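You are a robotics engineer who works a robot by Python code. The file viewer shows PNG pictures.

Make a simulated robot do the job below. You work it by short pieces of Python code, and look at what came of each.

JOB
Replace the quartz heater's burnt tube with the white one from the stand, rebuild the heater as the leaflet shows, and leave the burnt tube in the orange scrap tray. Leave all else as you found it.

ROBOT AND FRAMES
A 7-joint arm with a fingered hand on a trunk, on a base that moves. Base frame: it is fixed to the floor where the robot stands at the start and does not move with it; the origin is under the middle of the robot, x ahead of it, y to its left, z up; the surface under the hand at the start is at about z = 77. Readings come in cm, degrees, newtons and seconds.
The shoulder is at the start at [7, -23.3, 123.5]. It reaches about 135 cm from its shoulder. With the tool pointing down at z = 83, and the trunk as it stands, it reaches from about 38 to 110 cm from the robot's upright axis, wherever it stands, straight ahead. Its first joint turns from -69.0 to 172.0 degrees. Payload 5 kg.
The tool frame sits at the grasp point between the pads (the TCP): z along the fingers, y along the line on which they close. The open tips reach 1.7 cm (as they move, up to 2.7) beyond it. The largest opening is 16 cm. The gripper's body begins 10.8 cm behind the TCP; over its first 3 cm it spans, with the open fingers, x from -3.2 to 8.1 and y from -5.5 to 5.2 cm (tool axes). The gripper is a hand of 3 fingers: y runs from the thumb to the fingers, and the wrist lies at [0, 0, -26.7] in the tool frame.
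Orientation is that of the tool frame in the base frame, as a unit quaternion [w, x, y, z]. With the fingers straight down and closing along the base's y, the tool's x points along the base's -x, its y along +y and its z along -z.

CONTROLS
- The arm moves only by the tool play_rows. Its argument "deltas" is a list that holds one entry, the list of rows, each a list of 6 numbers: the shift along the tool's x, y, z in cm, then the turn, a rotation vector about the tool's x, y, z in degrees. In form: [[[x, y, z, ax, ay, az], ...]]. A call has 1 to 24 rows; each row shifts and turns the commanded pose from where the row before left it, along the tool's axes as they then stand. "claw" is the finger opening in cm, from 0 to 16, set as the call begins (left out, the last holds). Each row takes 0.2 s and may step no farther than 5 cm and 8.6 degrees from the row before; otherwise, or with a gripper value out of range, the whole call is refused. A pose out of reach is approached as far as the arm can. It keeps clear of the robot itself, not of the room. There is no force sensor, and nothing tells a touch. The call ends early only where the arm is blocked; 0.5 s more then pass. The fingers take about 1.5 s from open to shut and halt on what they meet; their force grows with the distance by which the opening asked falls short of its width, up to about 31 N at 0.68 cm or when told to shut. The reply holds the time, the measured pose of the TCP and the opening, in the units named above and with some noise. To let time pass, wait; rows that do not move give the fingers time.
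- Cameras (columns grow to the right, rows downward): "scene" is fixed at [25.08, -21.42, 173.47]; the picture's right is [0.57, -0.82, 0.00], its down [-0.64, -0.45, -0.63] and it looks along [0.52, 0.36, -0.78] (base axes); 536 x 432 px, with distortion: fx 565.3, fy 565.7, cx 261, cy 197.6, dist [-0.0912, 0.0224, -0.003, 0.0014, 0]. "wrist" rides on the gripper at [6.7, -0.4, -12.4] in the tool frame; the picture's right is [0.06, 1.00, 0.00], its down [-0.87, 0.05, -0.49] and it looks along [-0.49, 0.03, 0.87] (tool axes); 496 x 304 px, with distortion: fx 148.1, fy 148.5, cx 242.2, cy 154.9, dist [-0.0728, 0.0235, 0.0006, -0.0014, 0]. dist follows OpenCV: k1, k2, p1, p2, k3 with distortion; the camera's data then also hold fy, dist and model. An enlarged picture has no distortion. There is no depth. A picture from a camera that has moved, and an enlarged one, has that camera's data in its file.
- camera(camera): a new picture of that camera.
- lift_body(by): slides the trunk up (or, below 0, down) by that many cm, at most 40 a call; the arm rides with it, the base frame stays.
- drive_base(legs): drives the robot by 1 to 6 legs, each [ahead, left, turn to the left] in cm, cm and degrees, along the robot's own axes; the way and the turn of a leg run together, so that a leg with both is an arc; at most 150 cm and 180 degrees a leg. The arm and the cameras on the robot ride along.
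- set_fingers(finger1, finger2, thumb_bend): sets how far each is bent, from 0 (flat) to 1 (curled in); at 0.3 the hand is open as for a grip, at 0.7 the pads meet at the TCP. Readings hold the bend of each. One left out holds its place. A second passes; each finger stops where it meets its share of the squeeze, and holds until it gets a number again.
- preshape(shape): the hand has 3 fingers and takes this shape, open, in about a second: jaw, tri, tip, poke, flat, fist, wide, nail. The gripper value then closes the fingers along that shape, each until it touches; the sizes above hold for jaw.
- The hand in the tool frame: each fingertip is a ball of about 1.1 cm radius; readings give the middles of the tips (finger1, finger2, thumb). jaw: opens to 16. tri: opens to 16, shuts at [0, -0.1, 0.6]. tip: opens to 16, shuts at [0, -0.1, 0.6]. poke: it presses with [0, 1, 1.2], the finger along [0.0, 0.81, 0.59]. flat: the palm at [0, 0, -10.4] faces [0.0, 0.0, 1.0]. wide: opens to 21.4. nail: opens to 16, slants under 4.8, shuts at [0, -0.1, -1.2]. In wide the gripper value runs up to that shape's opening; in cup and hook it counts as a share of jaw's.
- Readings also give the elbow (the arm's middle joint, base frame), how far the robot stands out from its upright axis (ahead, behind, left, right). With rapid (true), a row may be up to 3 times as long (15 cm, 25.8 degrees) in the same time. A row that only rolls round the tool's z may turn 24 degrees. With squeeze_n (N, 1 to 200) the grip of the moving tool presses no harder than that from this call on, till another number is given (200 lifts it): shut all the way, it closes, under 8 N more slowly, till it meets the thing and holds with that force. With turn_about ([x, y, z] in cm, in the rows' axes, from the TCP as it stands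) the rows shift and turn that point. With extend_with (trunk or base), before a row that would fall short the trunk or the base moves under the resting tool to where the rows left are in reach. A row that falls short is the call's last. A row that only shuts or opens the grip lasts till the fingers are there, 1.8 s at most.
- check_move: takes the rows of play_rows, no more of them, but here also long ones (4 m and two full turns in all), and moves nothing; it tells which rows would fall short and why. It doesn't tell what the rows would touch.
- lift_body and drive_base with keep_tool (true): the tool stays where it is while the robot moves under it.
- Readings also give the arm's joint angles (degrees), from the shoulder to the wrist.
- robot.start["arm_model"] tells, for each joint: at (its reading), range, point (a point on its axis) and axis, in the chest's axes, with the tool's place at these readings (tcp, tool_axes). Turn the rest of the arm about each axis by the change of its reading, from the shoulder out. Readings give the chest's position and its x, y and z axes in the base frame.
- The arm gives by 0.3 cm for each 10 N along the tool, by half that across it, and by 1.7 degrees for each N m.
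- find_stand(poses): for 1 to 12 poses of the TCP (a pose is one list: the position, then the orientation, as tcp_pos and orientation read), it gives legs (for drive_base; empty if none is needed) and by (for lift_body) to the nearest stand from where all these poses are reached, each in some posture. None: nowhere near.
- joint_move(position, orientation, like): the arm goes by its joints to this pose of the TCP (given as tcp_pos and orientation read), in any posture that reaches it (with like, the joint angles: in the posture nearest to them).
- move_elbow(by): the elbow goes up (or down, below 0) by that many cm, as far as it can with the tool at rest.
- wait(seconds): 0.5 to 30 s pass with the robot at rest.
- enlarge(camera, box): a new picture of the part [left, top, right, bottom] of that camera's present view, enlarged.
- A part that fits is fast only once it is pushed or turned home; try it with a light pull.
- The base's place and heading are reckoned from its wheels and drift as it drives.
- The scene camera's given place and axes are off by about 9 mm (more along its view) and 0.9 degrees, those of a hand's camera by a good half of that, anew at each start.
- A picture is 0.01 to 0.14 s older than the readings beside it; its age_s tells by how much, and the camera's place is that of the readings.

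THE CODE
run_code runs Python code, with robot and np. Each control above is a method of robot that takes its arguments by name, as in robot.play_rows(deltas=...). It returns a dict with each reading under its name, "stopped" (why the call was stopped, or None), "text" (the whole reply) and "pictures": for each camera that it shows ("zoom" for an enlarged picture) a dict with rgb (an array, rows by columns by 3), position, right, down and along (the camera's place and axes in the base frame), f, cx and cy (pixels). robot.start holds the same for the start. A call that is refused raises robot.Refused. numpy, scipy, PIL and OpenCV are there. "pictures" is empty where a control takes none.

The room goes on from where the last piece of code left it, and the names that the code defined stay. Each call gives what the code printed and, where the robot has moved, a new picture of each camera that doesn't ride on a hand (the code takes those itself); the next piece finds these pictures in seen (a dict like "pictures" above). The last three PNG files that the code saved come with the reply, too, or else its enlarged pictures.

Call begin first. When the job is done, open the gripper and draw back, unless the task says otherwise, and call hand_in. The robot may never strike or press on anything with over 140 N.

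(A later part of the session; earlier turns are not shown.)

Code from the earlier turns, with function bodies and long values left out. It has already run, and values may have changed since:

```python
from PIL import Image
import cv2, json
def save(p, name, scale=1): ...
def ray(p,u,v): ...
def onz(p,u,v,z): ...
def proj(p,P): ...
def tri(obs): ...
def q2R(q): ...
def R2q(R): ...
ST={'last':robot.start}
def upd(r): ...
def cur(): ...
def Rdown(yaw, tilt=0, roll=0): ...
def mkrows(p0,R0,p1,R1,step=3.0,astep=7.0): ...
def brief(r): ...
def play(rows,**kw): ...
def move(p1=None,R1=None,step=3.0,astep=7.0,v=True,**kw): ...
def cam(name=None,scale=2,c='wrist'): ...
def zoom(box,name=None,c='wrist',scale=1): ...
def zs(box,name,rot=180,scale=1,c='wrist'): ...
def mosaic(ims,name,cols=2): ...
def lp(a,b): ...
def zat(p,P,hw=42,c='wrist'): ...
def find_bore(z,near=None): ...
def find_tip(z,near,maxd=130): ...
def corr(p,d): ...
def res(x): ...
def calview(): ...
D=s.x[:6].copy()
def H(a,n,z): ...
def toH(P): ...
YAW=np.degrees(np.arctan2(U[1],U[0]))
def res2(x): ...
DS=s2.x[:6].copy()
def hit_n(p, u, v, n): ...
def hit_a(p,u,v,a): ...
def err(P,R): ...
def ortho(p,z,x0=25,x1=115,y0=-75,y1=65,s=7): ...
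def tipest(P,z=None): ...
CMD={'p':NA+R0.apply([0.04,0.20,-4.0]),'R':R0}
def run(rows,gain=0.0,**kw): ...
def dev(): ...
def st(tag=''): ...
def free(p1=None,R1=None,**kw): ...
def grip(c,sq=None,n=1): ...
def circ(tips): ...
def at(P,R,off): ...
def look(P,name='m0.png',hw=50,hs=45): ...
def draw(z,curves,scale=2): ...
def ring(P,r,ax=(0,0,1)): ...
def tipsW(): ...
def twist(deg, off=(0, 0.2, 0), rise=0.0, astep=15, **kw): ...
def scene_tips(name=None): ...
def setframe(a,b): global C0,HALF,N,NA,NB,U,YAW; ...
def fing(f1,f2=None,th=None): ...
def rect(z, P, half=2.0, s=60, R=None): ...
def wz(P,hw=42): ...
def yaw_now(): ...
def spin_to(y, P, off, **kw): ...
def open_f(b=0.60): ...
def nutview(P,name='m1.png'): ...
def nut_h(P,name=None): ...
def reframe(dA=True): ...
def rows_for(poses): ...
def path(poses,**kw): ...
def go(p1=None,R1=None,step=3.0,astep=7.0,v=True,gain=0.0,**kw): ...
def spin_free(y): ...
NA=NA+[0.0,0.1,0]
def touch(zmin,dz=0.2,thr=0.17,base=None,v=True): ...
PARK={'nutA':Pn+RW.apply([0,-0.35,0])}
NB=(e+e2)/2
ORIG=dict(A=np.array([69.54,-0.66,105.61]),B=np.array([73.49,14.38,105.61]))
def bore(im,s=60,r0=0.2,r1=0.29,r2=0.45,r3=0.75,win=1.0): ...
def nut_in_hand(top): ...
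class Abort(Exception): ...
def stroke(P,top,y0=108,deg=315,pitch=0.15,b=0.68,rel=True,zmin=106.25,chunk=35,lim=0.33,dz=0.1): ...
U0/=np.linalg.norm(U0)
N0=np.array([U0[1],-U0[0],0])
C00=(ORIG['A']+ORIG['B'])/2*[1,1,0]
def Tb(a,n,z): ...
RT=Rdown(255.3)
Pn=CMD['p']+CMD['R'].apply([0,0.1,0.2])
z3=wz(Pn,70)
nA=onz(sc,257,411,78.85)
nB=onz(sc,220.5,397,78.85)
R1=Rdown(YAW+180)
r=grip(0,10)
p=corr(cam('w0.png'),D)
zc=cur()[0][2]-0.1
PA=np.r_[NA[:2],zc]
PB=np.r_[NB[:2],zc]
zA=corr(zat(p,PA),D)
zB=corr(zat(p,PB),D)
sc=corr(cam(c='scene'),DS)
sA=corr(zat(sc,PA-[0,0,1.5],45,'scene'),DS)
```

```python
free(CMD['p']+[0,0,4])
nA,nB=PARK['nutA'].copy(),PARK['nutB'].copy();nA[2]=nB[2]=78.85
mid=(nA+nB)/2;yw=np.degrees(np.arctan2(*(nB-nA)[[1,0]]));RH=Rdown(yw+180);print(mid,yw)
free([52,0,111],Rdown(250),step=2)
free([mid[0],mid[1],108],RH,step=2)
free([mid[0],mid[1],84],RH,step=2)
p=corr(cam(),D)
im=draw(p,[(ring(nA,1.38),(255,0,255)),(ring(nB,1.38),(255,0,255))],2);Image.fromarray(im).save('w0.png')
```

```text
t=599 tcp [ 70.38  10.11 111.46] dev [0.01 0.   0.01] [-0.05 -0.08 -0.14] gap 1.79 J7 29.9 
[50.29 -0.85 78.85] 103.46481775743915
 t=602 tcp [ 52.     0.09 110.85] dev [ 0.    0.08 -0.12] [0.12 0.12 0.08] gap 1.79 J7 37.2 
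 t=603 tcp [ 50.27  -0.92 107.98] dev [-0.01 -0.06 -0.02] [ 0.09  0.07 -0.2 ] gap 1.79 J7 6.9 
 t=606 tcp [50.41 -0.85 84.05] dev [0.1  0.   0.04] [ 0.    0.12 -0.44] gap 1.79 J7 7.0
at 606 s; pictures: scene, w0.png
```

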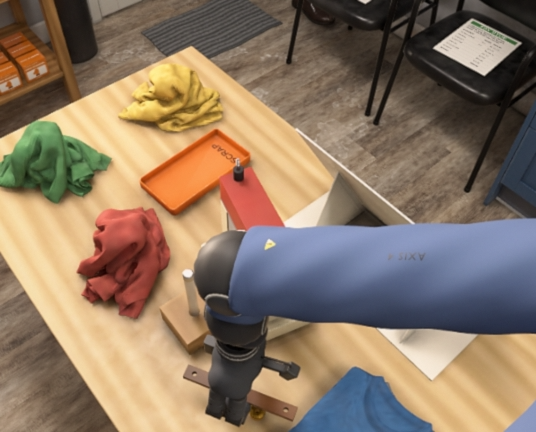

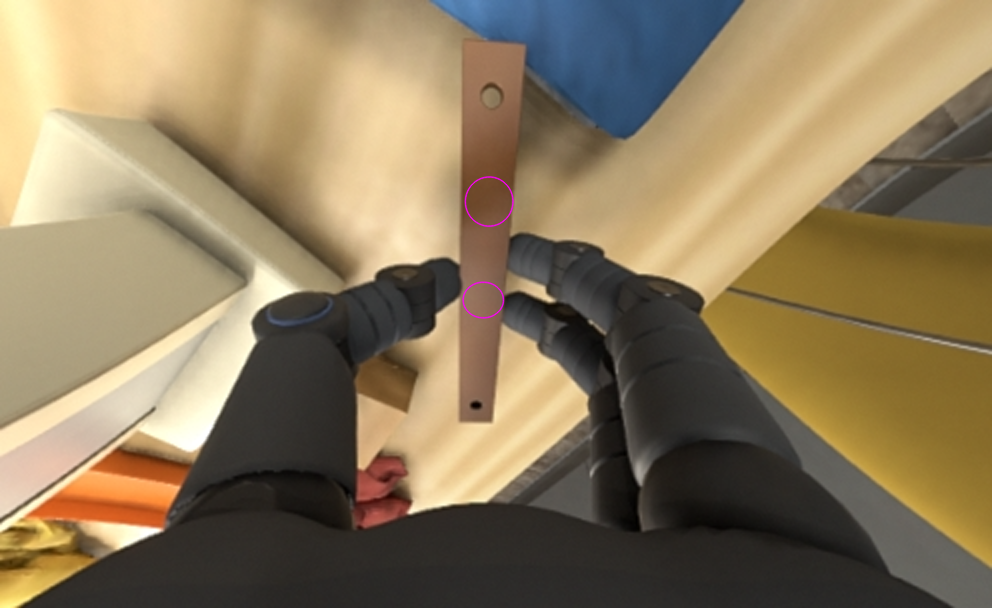

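```python
go([mid[0]-0.05,mid[1]+0.2,80.6],step=1)
touch(79.5,0.2,0.16,base=0)
z1=wz(CMD['p'],110)
grip(3.0);grip(4.5)
PARK['handle']=(CMD['p'].copy(),CMD['R'])
free(CMD['p']+[0,0,5],step=1.5);z2=wz(PARK['handle'][0],110)
free([mid[0],mid[1],111])
free([62,-12,112],Rdown(YAW+180))
mosaic([z1['rgb'],z2['rgb']],'m0.png')
```

```text
t=607 tcp [50.4  -0.64 80.59] dev [ 0.16  0.01 -0.01] [ 0.2  -0.18  0.2 ] gap 1.7 J7 5.9 
  cmd 80.40 meas 80.31 [ 0.07 -0.01 -0.09] [[1.46, 1.77, 0.64], [-1.48, 2.06, 0.73], [-0.1, -2.11, 0.5]]
  cmd 80.20 meas 80.22 [0.   0.   0.02] [[1.49, 1.83, 0.68], [-1.57, 1.9, 0.62], [-0.1, -2.11, 0.5]]
  cmd 80.00 meas 79.81 [ 0.15 -0.06 -0.19] [[1.49, 1.83, 0.68], [-1.57, 1.9, 0.62], [-0.1, -2.11, 0.5]]
  cmd 79.80 meas 79.85 [ 0.02 -0.05  0.05] [[1.49, 1.83, 0.68], [-1.57, 1.9, 0.62], [-0.1, -2.11, 0.5]]
  cmd 79.60 meas 79.6 [-0.04 -0.01  0.  ] [[1.49, 1.83, 0.68], [-1.57, 1.9, 0.62], [-0.1, -2.11, 0.5]]
grip 3.0 gap 2.92 tips [[1.48, 2.61, 0.76], [-1.47, 2.45, 0.55], [-0.02, -2.77, 0.49]] dev [-0.05 -0.01 -0.04]
grip 4.5 gap 4.46 tips [[1.57, 3.3, 0.6], [-1.48, 3.27, 0.56], [0.0, -3.43, 0.45]] dev [-0.04 -0.01 -0.04]
 t=614 tcp [50.14 -0.67 84.52] dev [-0.09 -0.02 -0.07] [ 0.25 -0.21  0.11] gap 4.45 J7 6.9 
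 t=616 tcp [ 50.37  -0.8  110.95] dev [ 0.07  0.04 -0.04] [ 0.21 -0.18  0.1 ] gap 4.48 J7 5.9 
 t=618 tcp [ 61.97 -12.   111.98] dev [-0.03 -0.   -0.01] [-0.15  0.12 -0.02] gap 4.48 J7 27.4
at 618 s; pictures: scene, m0.png
```

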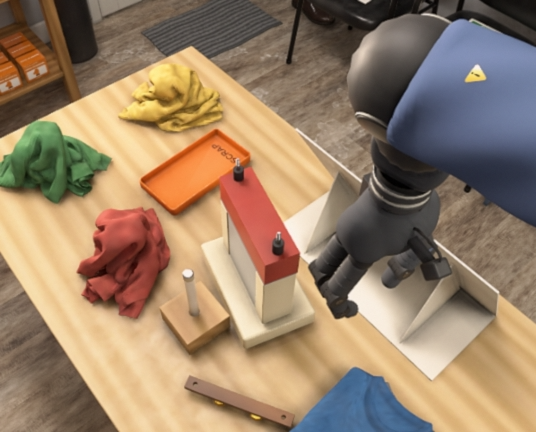

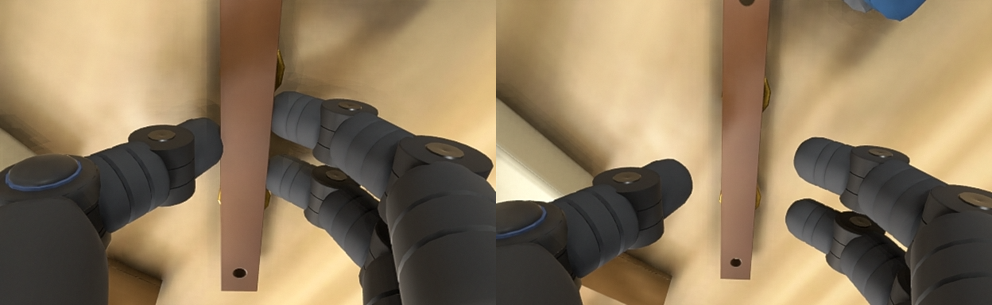

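```python
R1=Rdown(YAW+180);OS=np.array([0,0.35,0])
free(at([NA[0],NA[1],108],R1,OS),R1,claw=3.6)
go(at([NA[0],NA[1],103.0],R1,OS),step=1.5)
z0_,_=look(NA-[0,0,2.4],None)
r=grip(0,5,n=2);print(circ(r['fingertips']))
z1_,s1_=look(NA-[0,0,2.4],None)
go(CMD['p']+[0,0,1.5],step=0.3);print(ST['last']['fingertips'])
z2_,s2_=look(NA-[0,0,0.9],None)
mosaic([z0_['rgb'],z1_['rgb'],z2_['rgb'],s2_['rgb']],'m0.png')
```

```text
t=620 tcp [ 66.61   3.22 108.06] dev [ 0.01 -0.04  0.05] [-0.32 -0.04 -0.02] gap 3.56 J7 33.5 
 t=621 tcp [ 66.65   3.24 103.04] dev [ 0.05 -0.03  0.04] [-0.21 -0.24  0.14] gap 3.56 J7 34.8 
grip 0 gap 0.58 tips [[1.53, 1.28, 0.64], [-1.46, 1.25, 0.67], [-0.01, -1.5, 0.5]] dev [-0.01  0.06  0.  ]
(array([0.04, 0.29]), np.float64(0.6870193985327635))
 t=624 tcp [ 66.57   3.3  104.57] dev [-0.03  0.03  0.07] [-0.06 -0.28  0.14] gap 0.58 J7 34.5 
[[1.53, 1.28, 0.64], [-1.47, 1.25, 0.54], [-0.01, -1.51, 0.37]]
at 624 s; pictures: scene, m0.png
```

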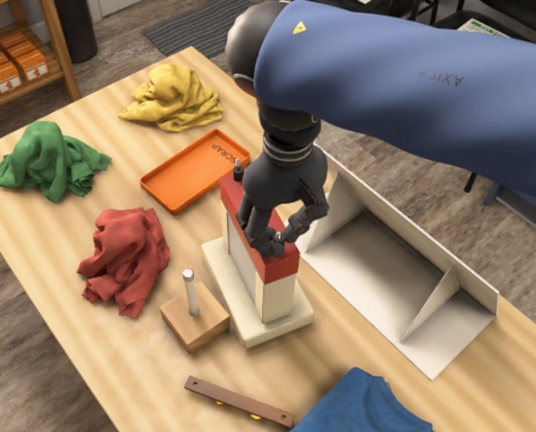

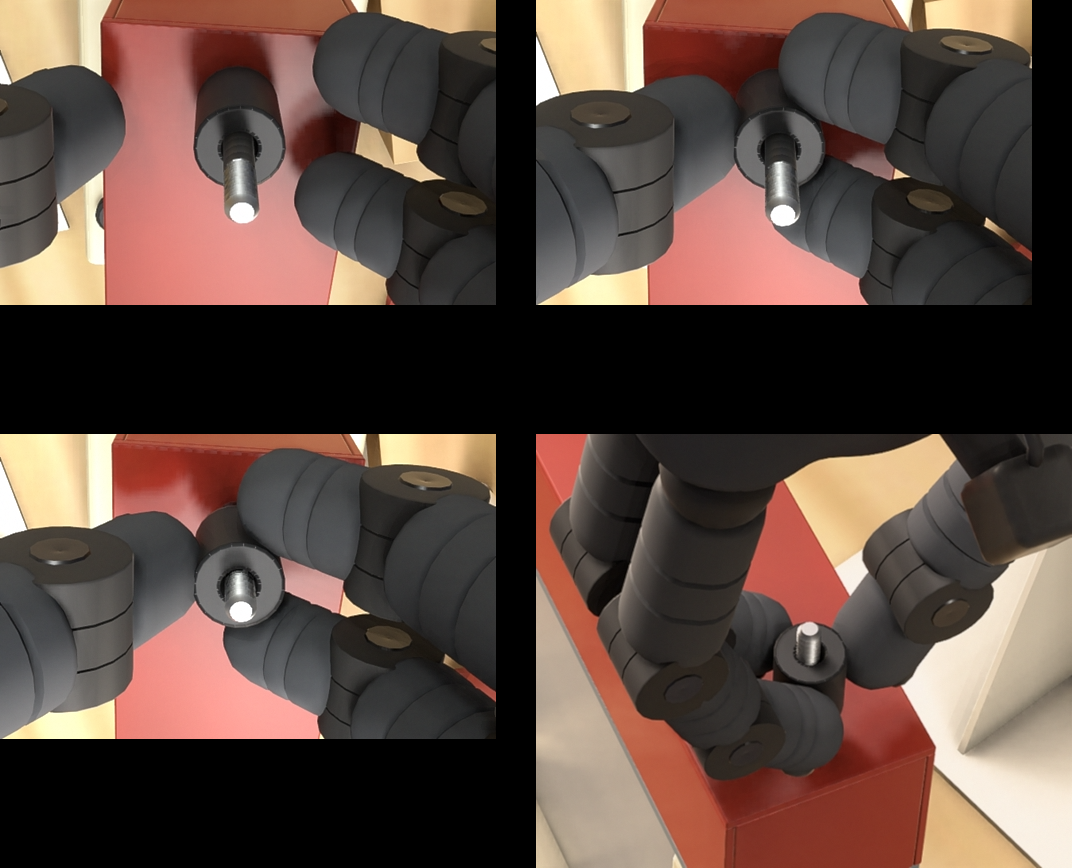

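```python
go(CMD['p']+[0,0,4.0],step=0.5)
z0_,s0_=look(CMD['p'],None)
free(CMD['p']+[0,0,2.5])
free([58,-25,111],RT,step=2.5)
free([54,-41,105],RT,step=2.5)
p=corr(cam('w0.png'),D)
print(ST['last']['joint angles'],ST['last']['elbow'])
mosaic([z0_['rgb'],s0_['rgb']],'m0.png')
Image.fromarray(ortho(p,77.3,20,100,-85,-5,8)).save('o0.png')
```

```text
t=626 tcp [ 66.64   3.19 108.56] dev [ 0.04 -0.09  0.06] [-0.06 -0.28  0.14] gap 0.56 J7 33.4 
 t=627 tcp [ 66.79   3.29 110.88] dev [ 0.17  0.01 -0.1 ] [-0.18 -0.2   0.12] gap 0.56 J7 32.6 
 t=630 tcp [ 57.81 -25.23 110.93] dev [-0.16 -0.19 -0.06] [ 0.02 -0.02  0.05] gap 0.57 J7 2.0 
 t=632 tcp [ 53.89 -40.99 104.85] dev [-0.1   0.01 -0.13] [-0.04  0.06 -0.09] gap 0.57 J7 -14.8 
[145.1, 63.2, -132.5, 131.2, -82.5, 22.0, -14.8] [24.91, -72.03, 144.73]
at 632 s; pictures: scene, w0.png, m0.png, o0.png
```

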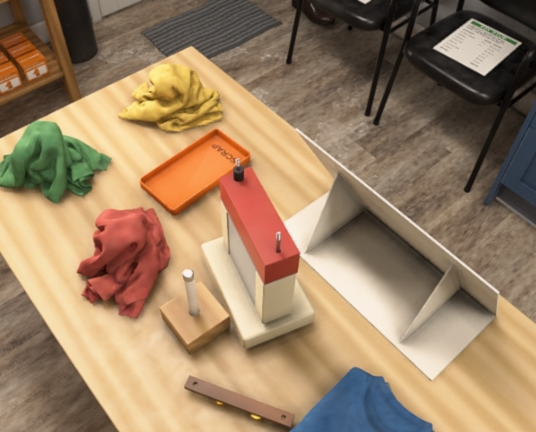

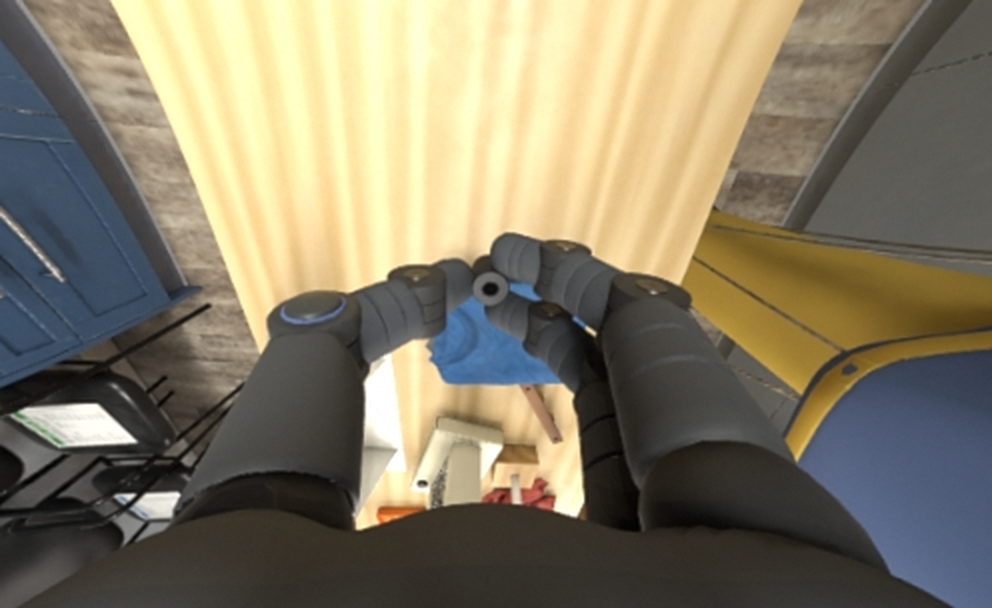

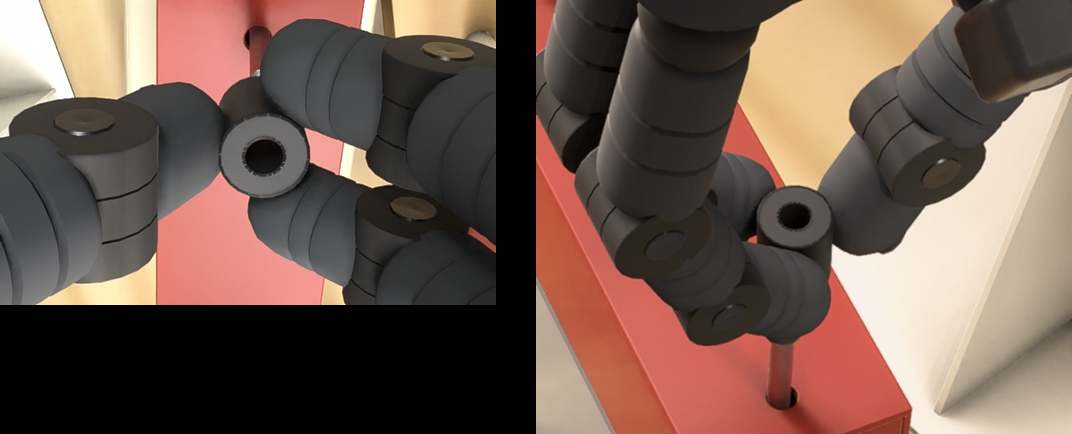

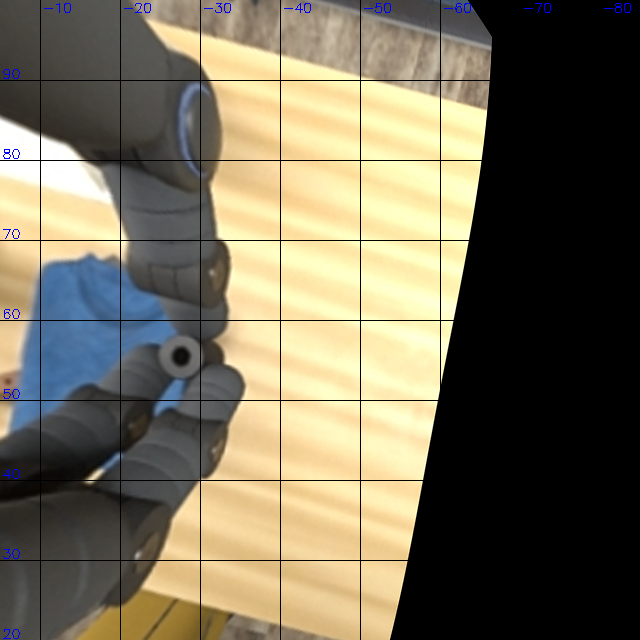

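```python
SP1=np.array([54,-39,0.]);SP2=SP1-6.0*U0
def put_spacer(P,name):
    free(at([P[0],P[1],83],RT,OS),RT,step=2.5)
    go(at([P[0],P[1],79.8],RT,OS),step=0.8)
    go(at([P[0],P[1],79.22],RT,OS),step=0.2)
    za=wz(np.r_[P[:2],79.6])
    grip(1.6);grip(3.6)
    free(CMD['p']+[0,0,4],step=1);zb=wz(np.r_[P[:2],79.6])
    mosaic([draw(q,[(ring(np.r_[P[:2],79.6],0.88),(255,0,255))],1) for q in (za,zb)],name)
put_spacer(SP1,'m0.png')
free([56,-35,111],RT)
R1=Rdown(YAW+180)
free([66,0,111],R1)
free(at([NB[0],NB[1],109],R1,OS),R1,claw=3.6)
go(at([NB[0],NB[1],103.0],R1,OS),step=1.5)
z0_,_=look(NB-[0,0,2.4],None)
r=grip(0,5,n=2);print(circ(r['fingertips']))
go(CMD['p']+[0,0,1.5],step=0.3);print(ST['last']['fingertips'])
z2_,s2_=look(NB-[0,0,0.9],None)
mosaic([z0_['rgb'],z2_['rgb']],'m1.png')
```

```text
t=634 tcp [ 54.33 -38.92  82.92] dev [-0.01  0.14 -0.07] [-0.03  0.05 -0.08] gap 0.47 J7 -12.5 
 t=636 tcp [ 54.31 -39.    79.94] dev [-0.03  0.09  0.14] [ 0.18 -0.22  0.01] gap 0.47 J7 -13.9 
 t=636 tcp [ 54.4  -39.09  79.22] dev [ 0.06 -0.   -0.  ] [ 0.18 -0.22  0.01] gap 0.43 J7 -14.1 
grip 1.6 gap 1.49 tips [[1.49, 1.78, 0.63], [-1.47, 1.82, 0.68], [0.0, -2.02, 0.54]] dev [ 0.05 -0.01 -0.04]
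grip 3.6 gap 3.46 tips [[1.44, 2.81, 0.66], [-1.51, 2.87, 0.68], [0.0, -2.93, 0.53]] dev [ 0.05 -0.01 -0.04]
 t=639 tcp [ 54.34 -39.04  83.23] dev [-0.    0.04  0.01] [ 0.15 -0.19  0.01] gap 3.46 J7 -13.0 
 t=642 tcp [ 56.2  -35.03 110.94] dev [ 0.17 -0.03 -0.05] [ 0.13 -0.16  0.01] gap 3.51 J7 -9.6 
 t=645 tcp [ 66.     0.05 111.06] dev [0.   0.04 0.05] [-0.24  0.22  0.2 ] gap 3.51 J7 31.2 
 t=647 tcp [ 74.73  16.67 109.05] dev [0.   0.09 0.04] [-0.11  0.02 -0.1 ] gap 3.51 J7 27.9 
 t=648 tcp [ 74.68  16.55 103.1 ] dev [-0.05 -0.01  0.1 ] [ 0.15  0.03 -0.2 ] gap 3.51 J7 30.1 
grip 0 gap 0.46 tips [[1.55, 1.29, 0.59], [-1.44, 1.21, 0.64], [0.02, -1.49, 0.48]] dev [-0.07  0.01  0.12]
(array([0.08, 0.29]), np.float64(0.6786285633284899))
 t=651 tcp [ 74.74  16.56 104.53] dev [ 0.01 -0.    0.03] [ 0.15  0.03 -0.2 ] gap 0.28 J7 29.6 
[[1.55, 1.29, 0.59], [-1.44, 1.21, 0.64], [-0.01, -1.38, 0.45]]
at 651 s; pictures: scene, m0.png, m1.png
```

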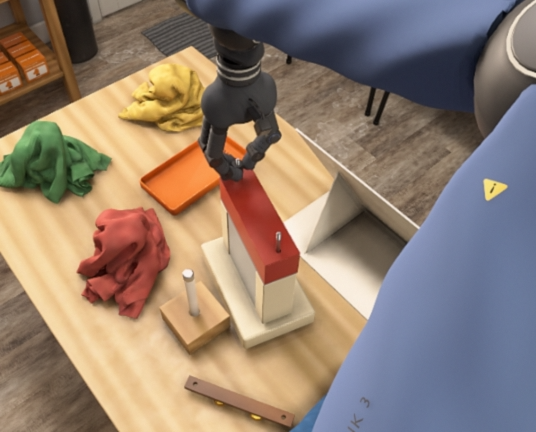

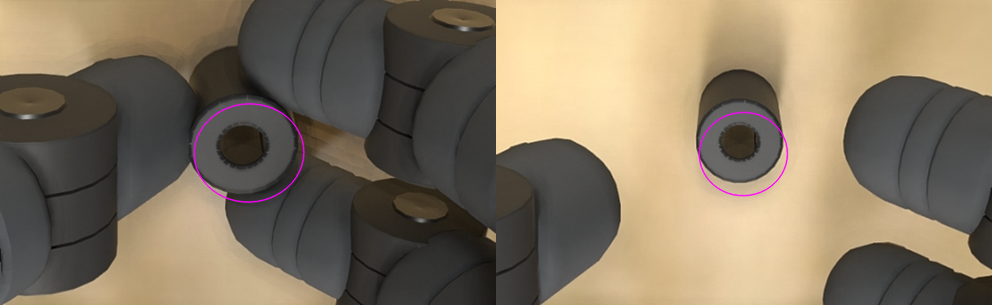

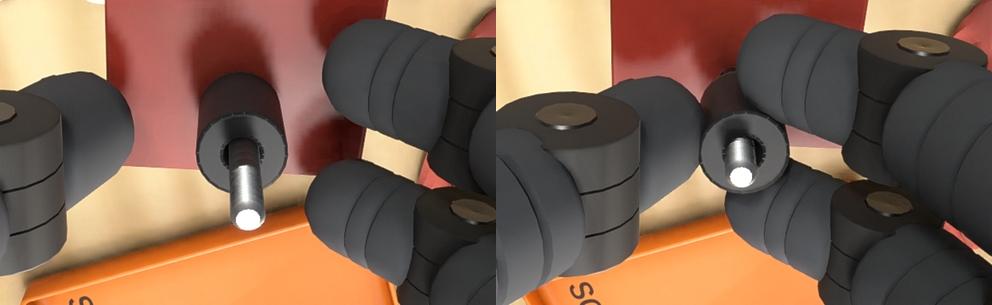

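```python
go(CMD['p']+[0,0,4.0],step=0.5)
free(CMD['p']+[0,0,2.5])
free([66,-5,111],RT,step=2.5,v=False)
free([54,-41,105],RT,step=2.5,v=False)
put_spacer(SP2,'m0.png')
free([56,-35,111],RT,v=False)
R1=Rdown(YAW+180)
free(H(0,0,111),R1,claw=8.5)
p=corr(cam(),D);zA=corr(zat(p,NA),D);zB=corr(zat(p,NB),D)
go(H(0,0,99.6),step=2)
r=grip(0,14)
p=corr(cam('w0.png'),D)
mosaic([draw(q,[(ring(P,0.185),(255,0,255))],1) for q,P in ((zA,NA),(zB,NB))],'m1.png')
```

```text
t=653 tcp [ 74.87  16.62 108.53] dev [0.14 0.06 0.03] [ 0.25  0.09 -0.2 ] gap 0.24 J7 28.4 
 t=654 tcp [ 74.86  16.5  110.98] dev [ 0.11 -0.06 -0.02] [ 0.13  0.03 -0.17] gap 0.24 J7 27.3 
 t=663 tcp [ 52.97 -44.97  82.97] dev [ 0.13 -0.07 -0.03] [-0.09 -0.06  0.13] gap 0.22 J7 -20.6 
 t=664 tcp [ 52.87 -44.86  79.81] dev [0.06 0.03 0.01] [-0.09 -0.06  0.13] gap 0.22 J7 -21.7 
 t=666 tcp [ 52.93 -44.87  79.14] dev [ 0.12  0.02 -0.08] [-0.09 -0.06  0.13] gap 0.22 J7 -21.8 
grip 1.6 gap 1.8 tips [[1.53, 1.99, 0.65], [-1.54, 2.0, 0.67], [-0.01, -2.0, 0.48]] dev [ 0.12  0.01 -0.07]
grip 3.6 gap 4.25 tips [[1.53, 3.45, 0.59], [-1.45, 3.42, 0.6], [-0.05, -3.01, 0.51]] dev [ 0.12  0.01 -0.07]
 t=669 tcp [ 52.87 -44.89  83.23] dev [ 0.05 -0.    0.01] [-0.01 -0.13  0.11] gap 3.58 J7 -20.8 
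 t=676 tcp [ 70.52  10.15 110.9 ] dev [ 0.13  0.05 -0.09] [ 0.04 -0.13  0.11] gap 8.58 J7 31.1 
 t=678 tcp [70.45 10.11 99.74] dev [0.08 0.02 0.14] [ 0.04 -0.13  0.11] gap 8.51 J7 34.3 
grip 0 gap 5.91 tips [[1.51, 4.19, 0.66], [-1.5, 4.4, 0.54], [-0.03, -3.92, 0.37]] dev [0.12 0.02 0.14]
at 684 s; pictures: scene, m0.png, w0.png, m1.png
```

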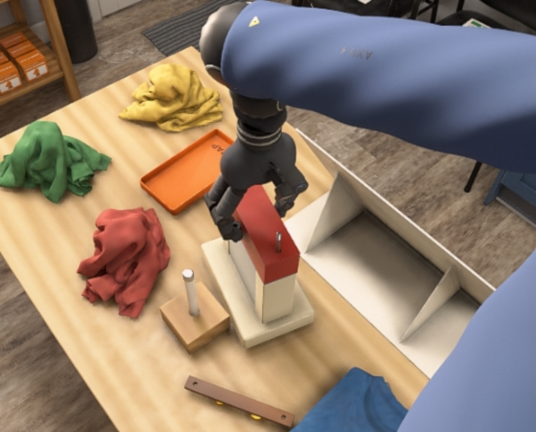

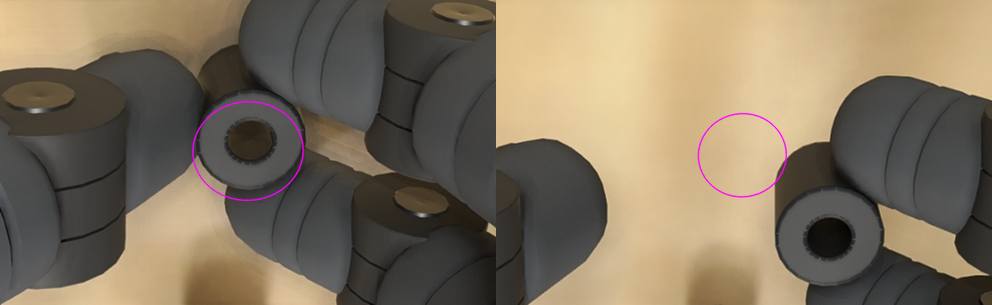

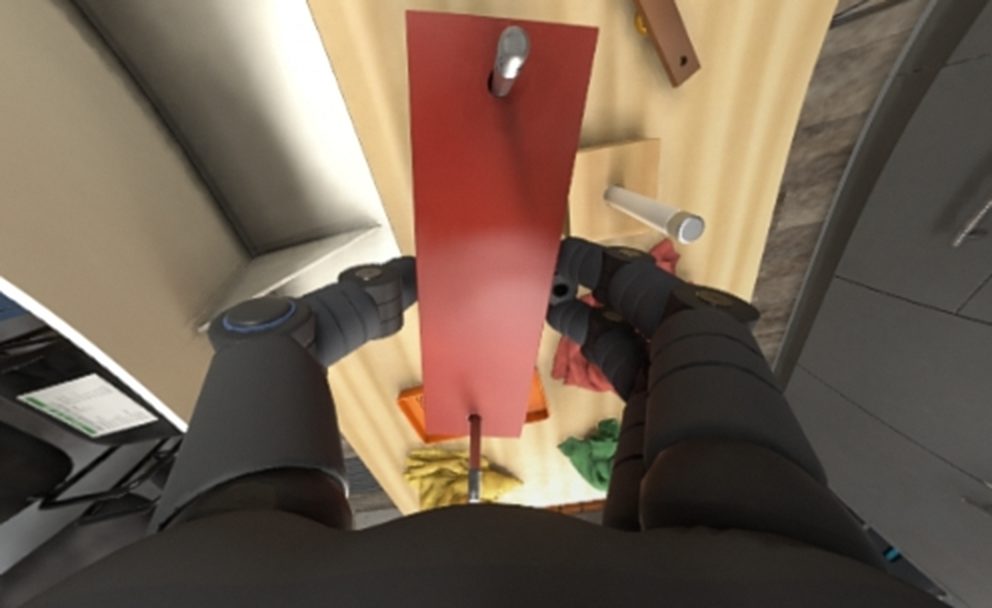

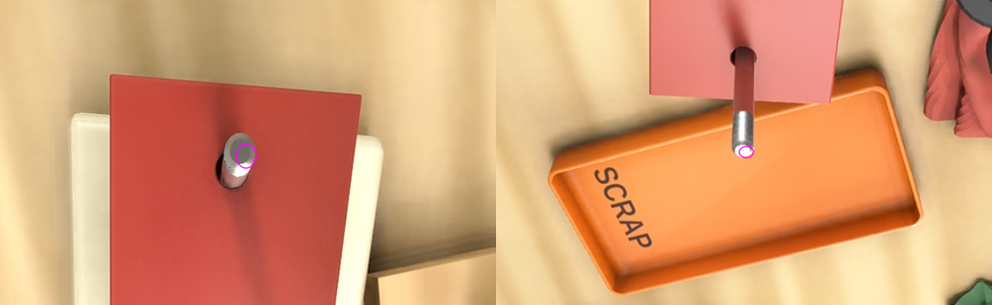

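```python
z1=corr(zoom([245,110,330,170]),D)
r=grip(7.0);z2=corr(zoom([250,110,335,170]),D)
r=grip(8.0);z3=corr(zoom([260,110,345,170]),D)
sc=corr(cam(c='scene'),DS);s1=corr(zat(sc,CMD['p']+CMD['R'].apply([0,4.8,0.5]),40,'scene'),DS)
mosaic([z1['rgb'],z2['rgb'],z3['rgb'],s1['rgb']],'m0.png')
```

```text
grip 7.0 gap 7.08 tips [[1.54, 4.63, 0.53], [-1.38, 4.57, 0.7], [-0.03, -4.68, 0.52]] dev [ 0.08 -0.08  0.29]
grip 8.0 gap 8.27 tips [[1.5, 5.31, 0.6], [-1.54, 5.38, 0.53], [-0.03, -5.22, 0.56]] dev [ 0.07 -0.06  0.28]
at 689 s; pictures: scene, m0.png
```

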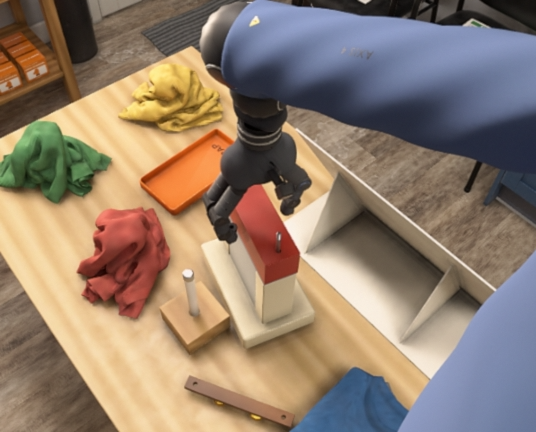

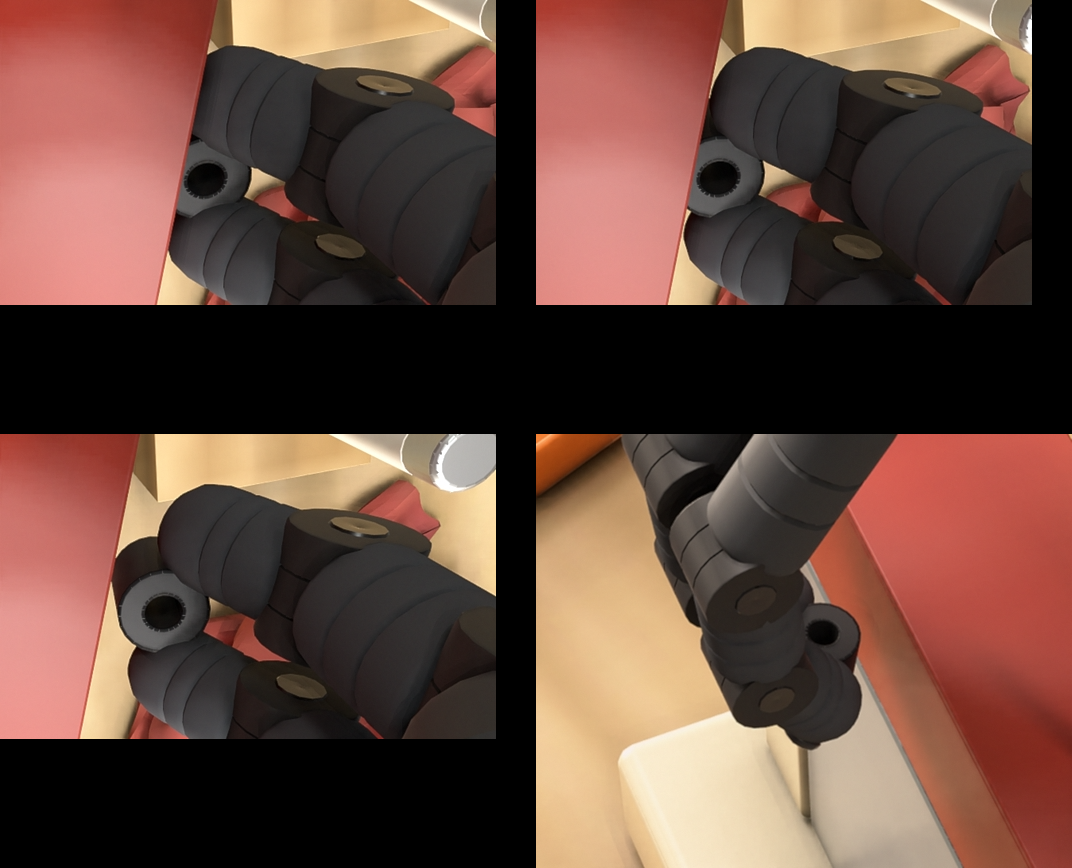

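```python
go(CMD['p']+CMD['R'].apply([0,0.2,-4.0]),step=1.4)
r=upd(robot.set_fingers(finger1=0.675,finger2=0.675,thumb_bend=0.66));print(r['fingertips'],r['bend'])
z1,s1=look(CMD['p']+[0,0,-0.3],None,hw=42,hs=40)
mosaic([z1['rgb'],s1['rgb']],'m0.png')
```

```text
t=690 tcp [ 70.4   10.21 103.67] dev [0.2  0.01 0.07] [-0.01 -0.03  0.11] gap 7.97 J7 33.5 
[[1.57, 4.64, 0.74], [-1.51, 4.64, 0.66], [0.02, -2.52, 0.49]] [0.52, 0.52, 0.64]
at 691 s; pictures: scene, m0.png
```

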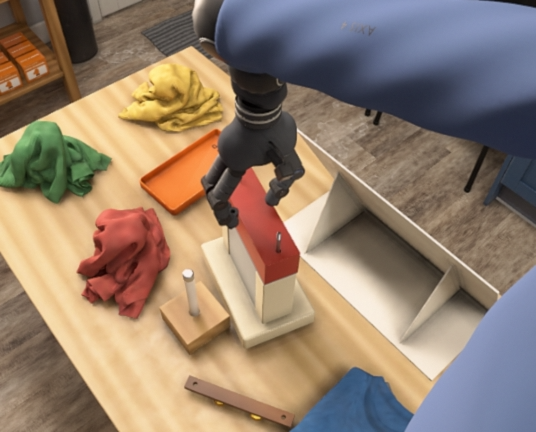

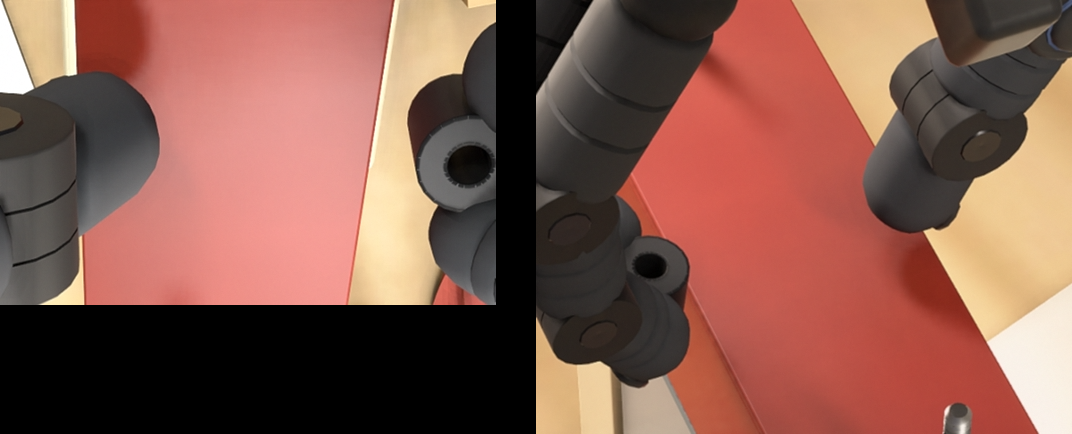

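```python
go(CMD['p']+[0,0,0.5],v=False)
go(CMD['p']+CMD['R'].apply([0,-2.5,0]),step=1.0)
r=grip(0.8,5,n=1)
z1,s1=look(CMD['p']+CMD['R'].apply([0,1.5,0.3]),None,hw=60,hs=45)
mosaic([z1['rgb'],s1['rgb']],'m0.png')
```

```text
t=693 tcp [ 72.4    8.86 104.28] dev [ 0.07 -0.03  0.18] [ 0.04 -0.13  0.01] gap 5.8 J7 30.8 
grip 0.8 gap 1.26 tips [[1.54, 1.86, 0.59], [-1.5, 1.79, 0.63], [-0.08, -1.08, 0.33]] dev [ 0.06 -0.01  0.18]
at 694 s; pictures: scene, m0.png
```

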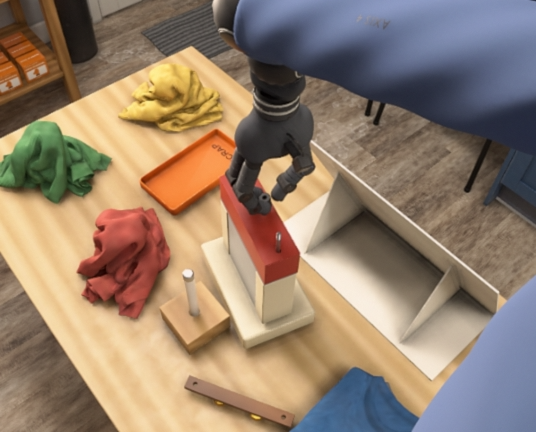

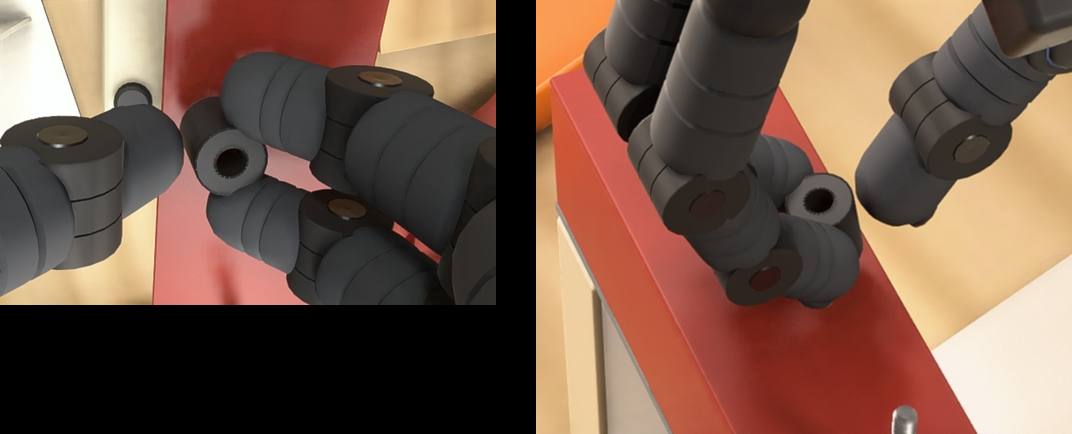

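```python
go(CMD['p']+CMD['R'].apply([0,-1.0,0]),step=1.0,v=False)
r=grip(6.0,5,n=2)
Pg=cur()[0]+cur()[1].apply([0,3.6,0])
z1,s1=look(Pg,None,hw=42,hs=40)
mosaic([draw(q,[],2)[100:700,200:900] for q in (z1,s1)],'m0.png')
```

```text
grip 6.0 gap 6.24 tips [[1.47, 4.24, 0.57], [-1.51, 4.34, 0.66], [0.04, -4.29, 0.46]] dev [ 0.1  -0.04 -0.01]
at 697 s; pictures: scene, m0.png
```

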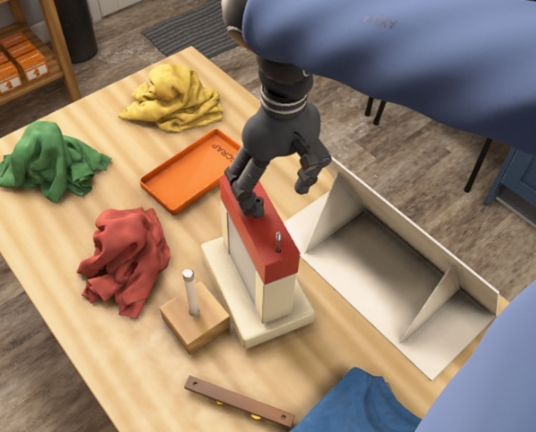

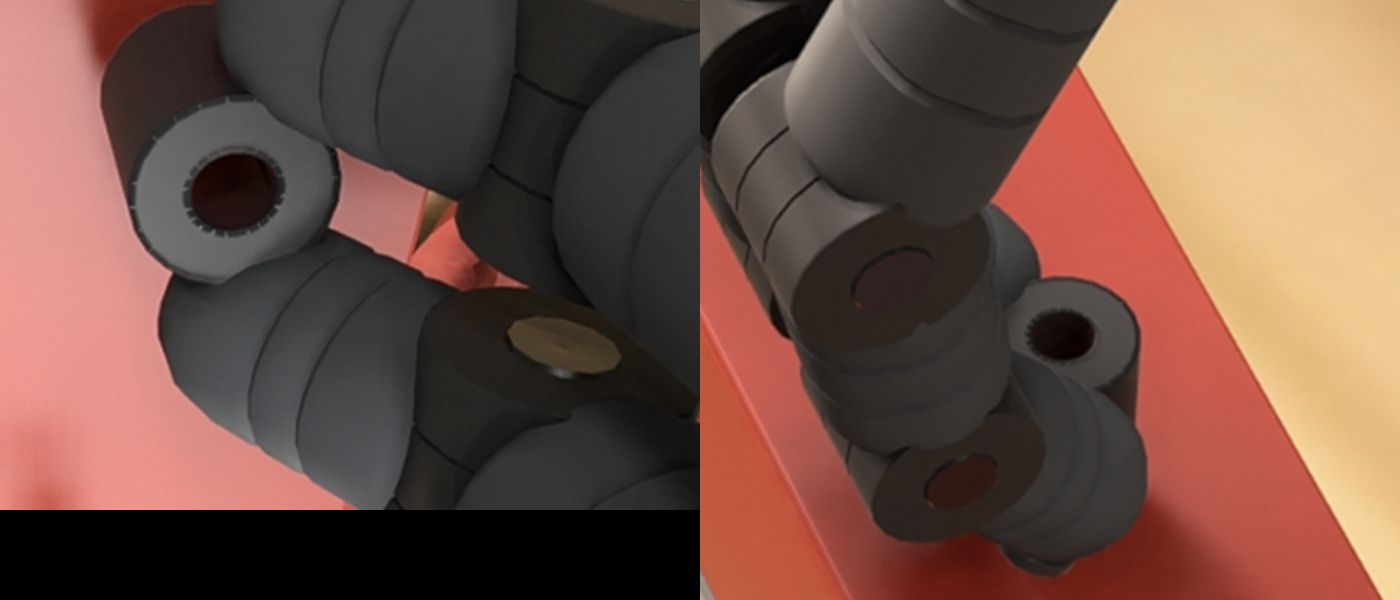

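```python
Pt,e=tri([(z1,216.3,145.8),(s1,280.8,217.3)]);print(Pt,e,cur()[1].inv().apply(Pt-cur()[0]),toH(Pt))
def cyl(P,r,h,ax=(0,0,-1),col=(255,0,255),col2=(0,255,255)):
    ax=np.array(ax,float);ax/=np.linalg.norm(ax)
    return [(ring(P,r,ax),col),(ring(np.array(P)+h*ax,r,ax),col2)]
mosaic([draw(q,cyl(Pt,0.86,2.3),2)[100:700,200:900] for q in (z1,s1)],'m0.png')
```

```text
[ 70.55  10.04 103.84] [0.02, 0.02] [-0.04  3.22  0.25] [  0.05   0.19 103.84]
at 697 s; pictures: m0.png
```

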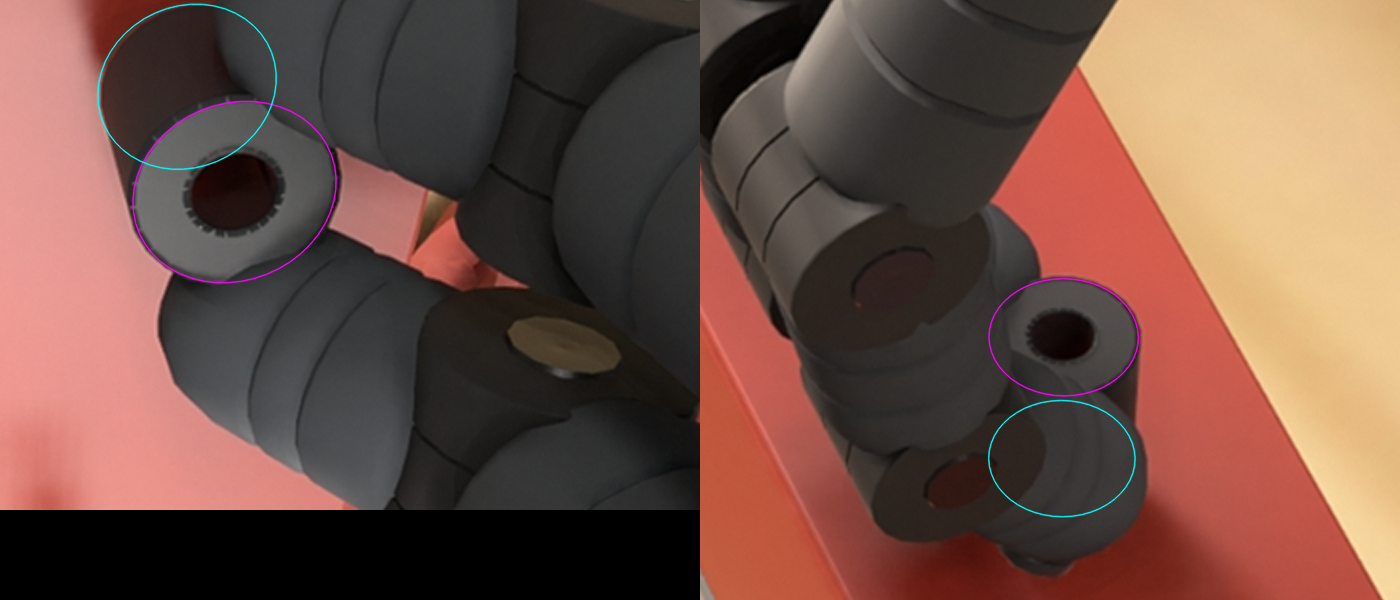

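```python
go(CMD['p']-[0,0,0.7],step=0.25)
Ps=np.r_[Pt[:2],103.24];ims=[draw(wz(Ps),cyl(Ps,0.86,2.3),1)]
for k in range(3):
    go(CMD['p']+CMD['R'].apply([0,0.2,0]),v=False);ims.append(draw(wz(Ps),cyl(Ps,0.86,2.3),1))
mosaic(ims,'m0.png')
```

```text
t=698 tcp [ 73.49   8.31 103.45] dev [ 0.31 -0.06  0.05] [ 0.14 -0.07  0.11] gap 5.94 J7 29.7
at 701 s; pictures: scene, m0.png
```

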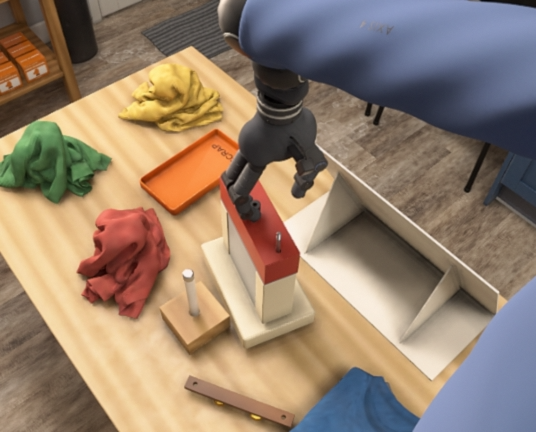

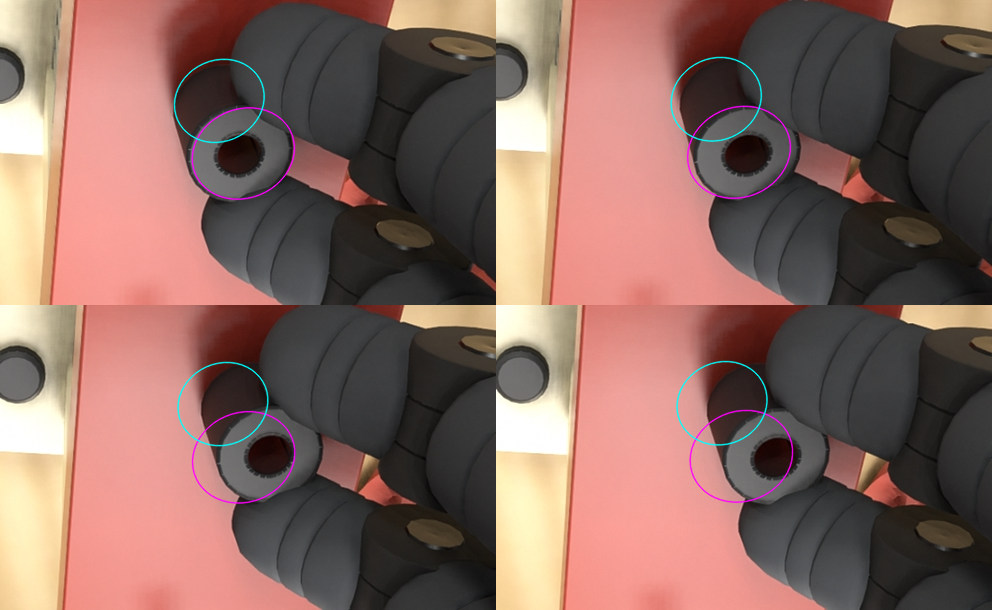

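```python
go(CMD['p']+CMD['R'].apply([0,-1.2,0.1]),step=0.3)
print(ST['last']['bend'],ST['last']['fingertips'])
b0=ST['last']['bend'][0];ims=[]
for k in range(1,5):
    r=upd(robot.set_fingers(finger1=b0-0.03*k));print(r['bend'],r['fingertips'])
    ims.append(draw(wz(Ps,50),cyl(Ps,0.86,2.3),1))
mosaic(ims,'m0.png')
```

```text
t=702 tcp [ 73.8    8.02 103.37] dev [ 0.1  -0.04  0.07] [0.19 0.08 0.11] gap 5.92 J7 29.0 
[0.55, 0.55, 0.55] [[1.45, 3.96, 0.63], [-1.46, 4.08, 0.71], [0.04, -4.29, 0.46]]
[0.52, 0.55, 0.55] [[1.48, 4.66, 0.53], [-1.42, 4.14, 0.63], [0.04, -4.29, 0.46]]
[0.49, 0.55, 0.55] [[1.54, 5.29, 0.61], [-1.42, 4.14, 0.63], [0.04, -4.29, 0.46]]
[0.46, 0.55, 0.55] [[1.4, 5.81, 0.59], [-1.42, 4.14, 0.63], [0.04, -4.29, 0.46]]
[0.43, 0.55, 0.55] [[1.49, 6.38, 0.57], [-1.42, 4.14, 0.63], [0.04, -4.29, 0.46]]
at 707 s; pictures: scene, m0.png
```

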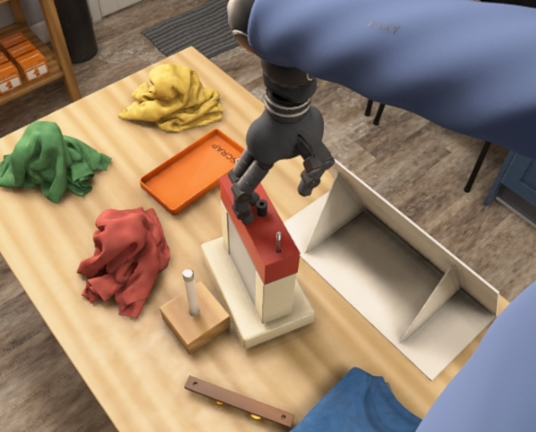

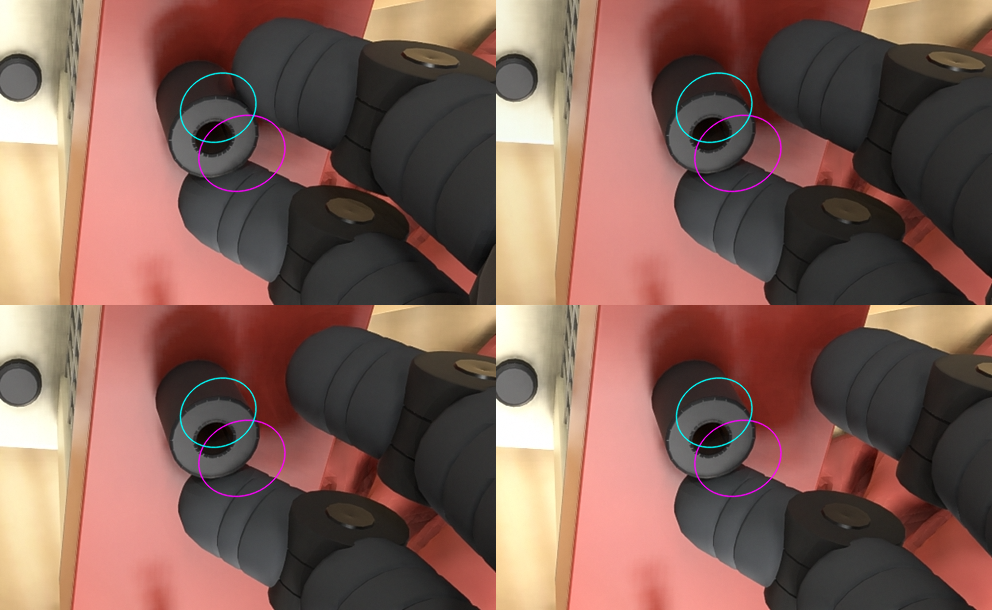

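```python
r=upd(robot.set_fingers(finger2=0.43))
def find_hole(P,r1=0.3,r2=0.5,r3=0.75,win=1.0,r0=-1):
    R=cur()[1];im=rect(wz(P),P,R=R);d,sco=bore(im,r0=r0,r1=r1,r2=r2,r3=r3,win=win)
    cv2.circle(im,(int(120+d[0]*60),int(120+d[1]*60)),int(r1*60),(255,0,255),1)
    Q=np.array(P)+d[0]*R.apply([0,1,0])+d[1]*R.apply([-1,0,0]);Q[2]=P[2]
    return Q,sco,im
Q,sco,im0=find_hole(Ps);print(Q,sco,toH(Q))
R1=Rdown(YAW+180)
free(at([Q[0],Q[1],103.1],R1,OS),R1,step=1)
open_f(0.62)
Q,sco,im1=find_hole(Q);print(Q,sco,R1.inv().apply(Q-cur()[0]))
go(at([Q[0],Q[1],103.05],R1,OS),R1,step=1)
run([[0]*6],squeeze_n=6)
fing(0.685,0.685,0.685)
Q2,sco,im2=find_hole(Q);print(Q2,sco,R1.inv().apply(Q2-cur()[0]))
go(CMD['p']+[0,0,0.6],step=0.2)
Q2,sco,im3=find_hole(Q+[0,0,0.6]);print(Q2,sco,R1.inv().apply(Q2-cur()[0]),ST['last']['fingertips'])
mosaic([im0,im1,im2,im3],'m0.png',4)
```

```text
[ 70.87   9.3  103.24] 1.3127329349517822 [ -0.42   0.84 103.24]
 t=709 tcp [ 71.22   9.13 103.13] dev [0.05 0.01 0.03] [ 0.04 -0.11  0.09] gap 9.18 J7 32.5 
[ 70.9    9.32 103.24] 1.3500475883483887 [ 0.01  0.41 -0.12]
 t=711 tcp [ 71.24   9.12 103.12] dev [ 0.04 -0.02  0.07] [ 0.19 -0.15  0.09] gap 5.71 J7 32.4 
fing [0.63, 0.62, 0.68] [[1.47, 2.33, 0.8], [-1.48, 2.66, 0.75], [0.04, -1.66, 0.52]] gap 2.79 dev [ 0.04 -0.02  0.07] (array([-0.21,  0.68]), np.float64(1.2532480958691))
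[ 70.87   9.31 103.24] 1.336963176727295 [ 0.02  0.41 -0.12]
 t=714 tcp [ 71.2    9.07 103.67] dev [ 0.   -0.07  0.02] [ 0.19 -0.15  0.09] gap 1.92 J7 32.2 
[ 70.93   8.95 103.84] 1.2511812448501587 [ 0.24  0.17 -0.17] [[1.5, 1.52, 0.75], [-1.59, 1.45, 0.74], [-0.02, -1.61, 0.39]]
at 714 s; pictures: scene, m0.png
```

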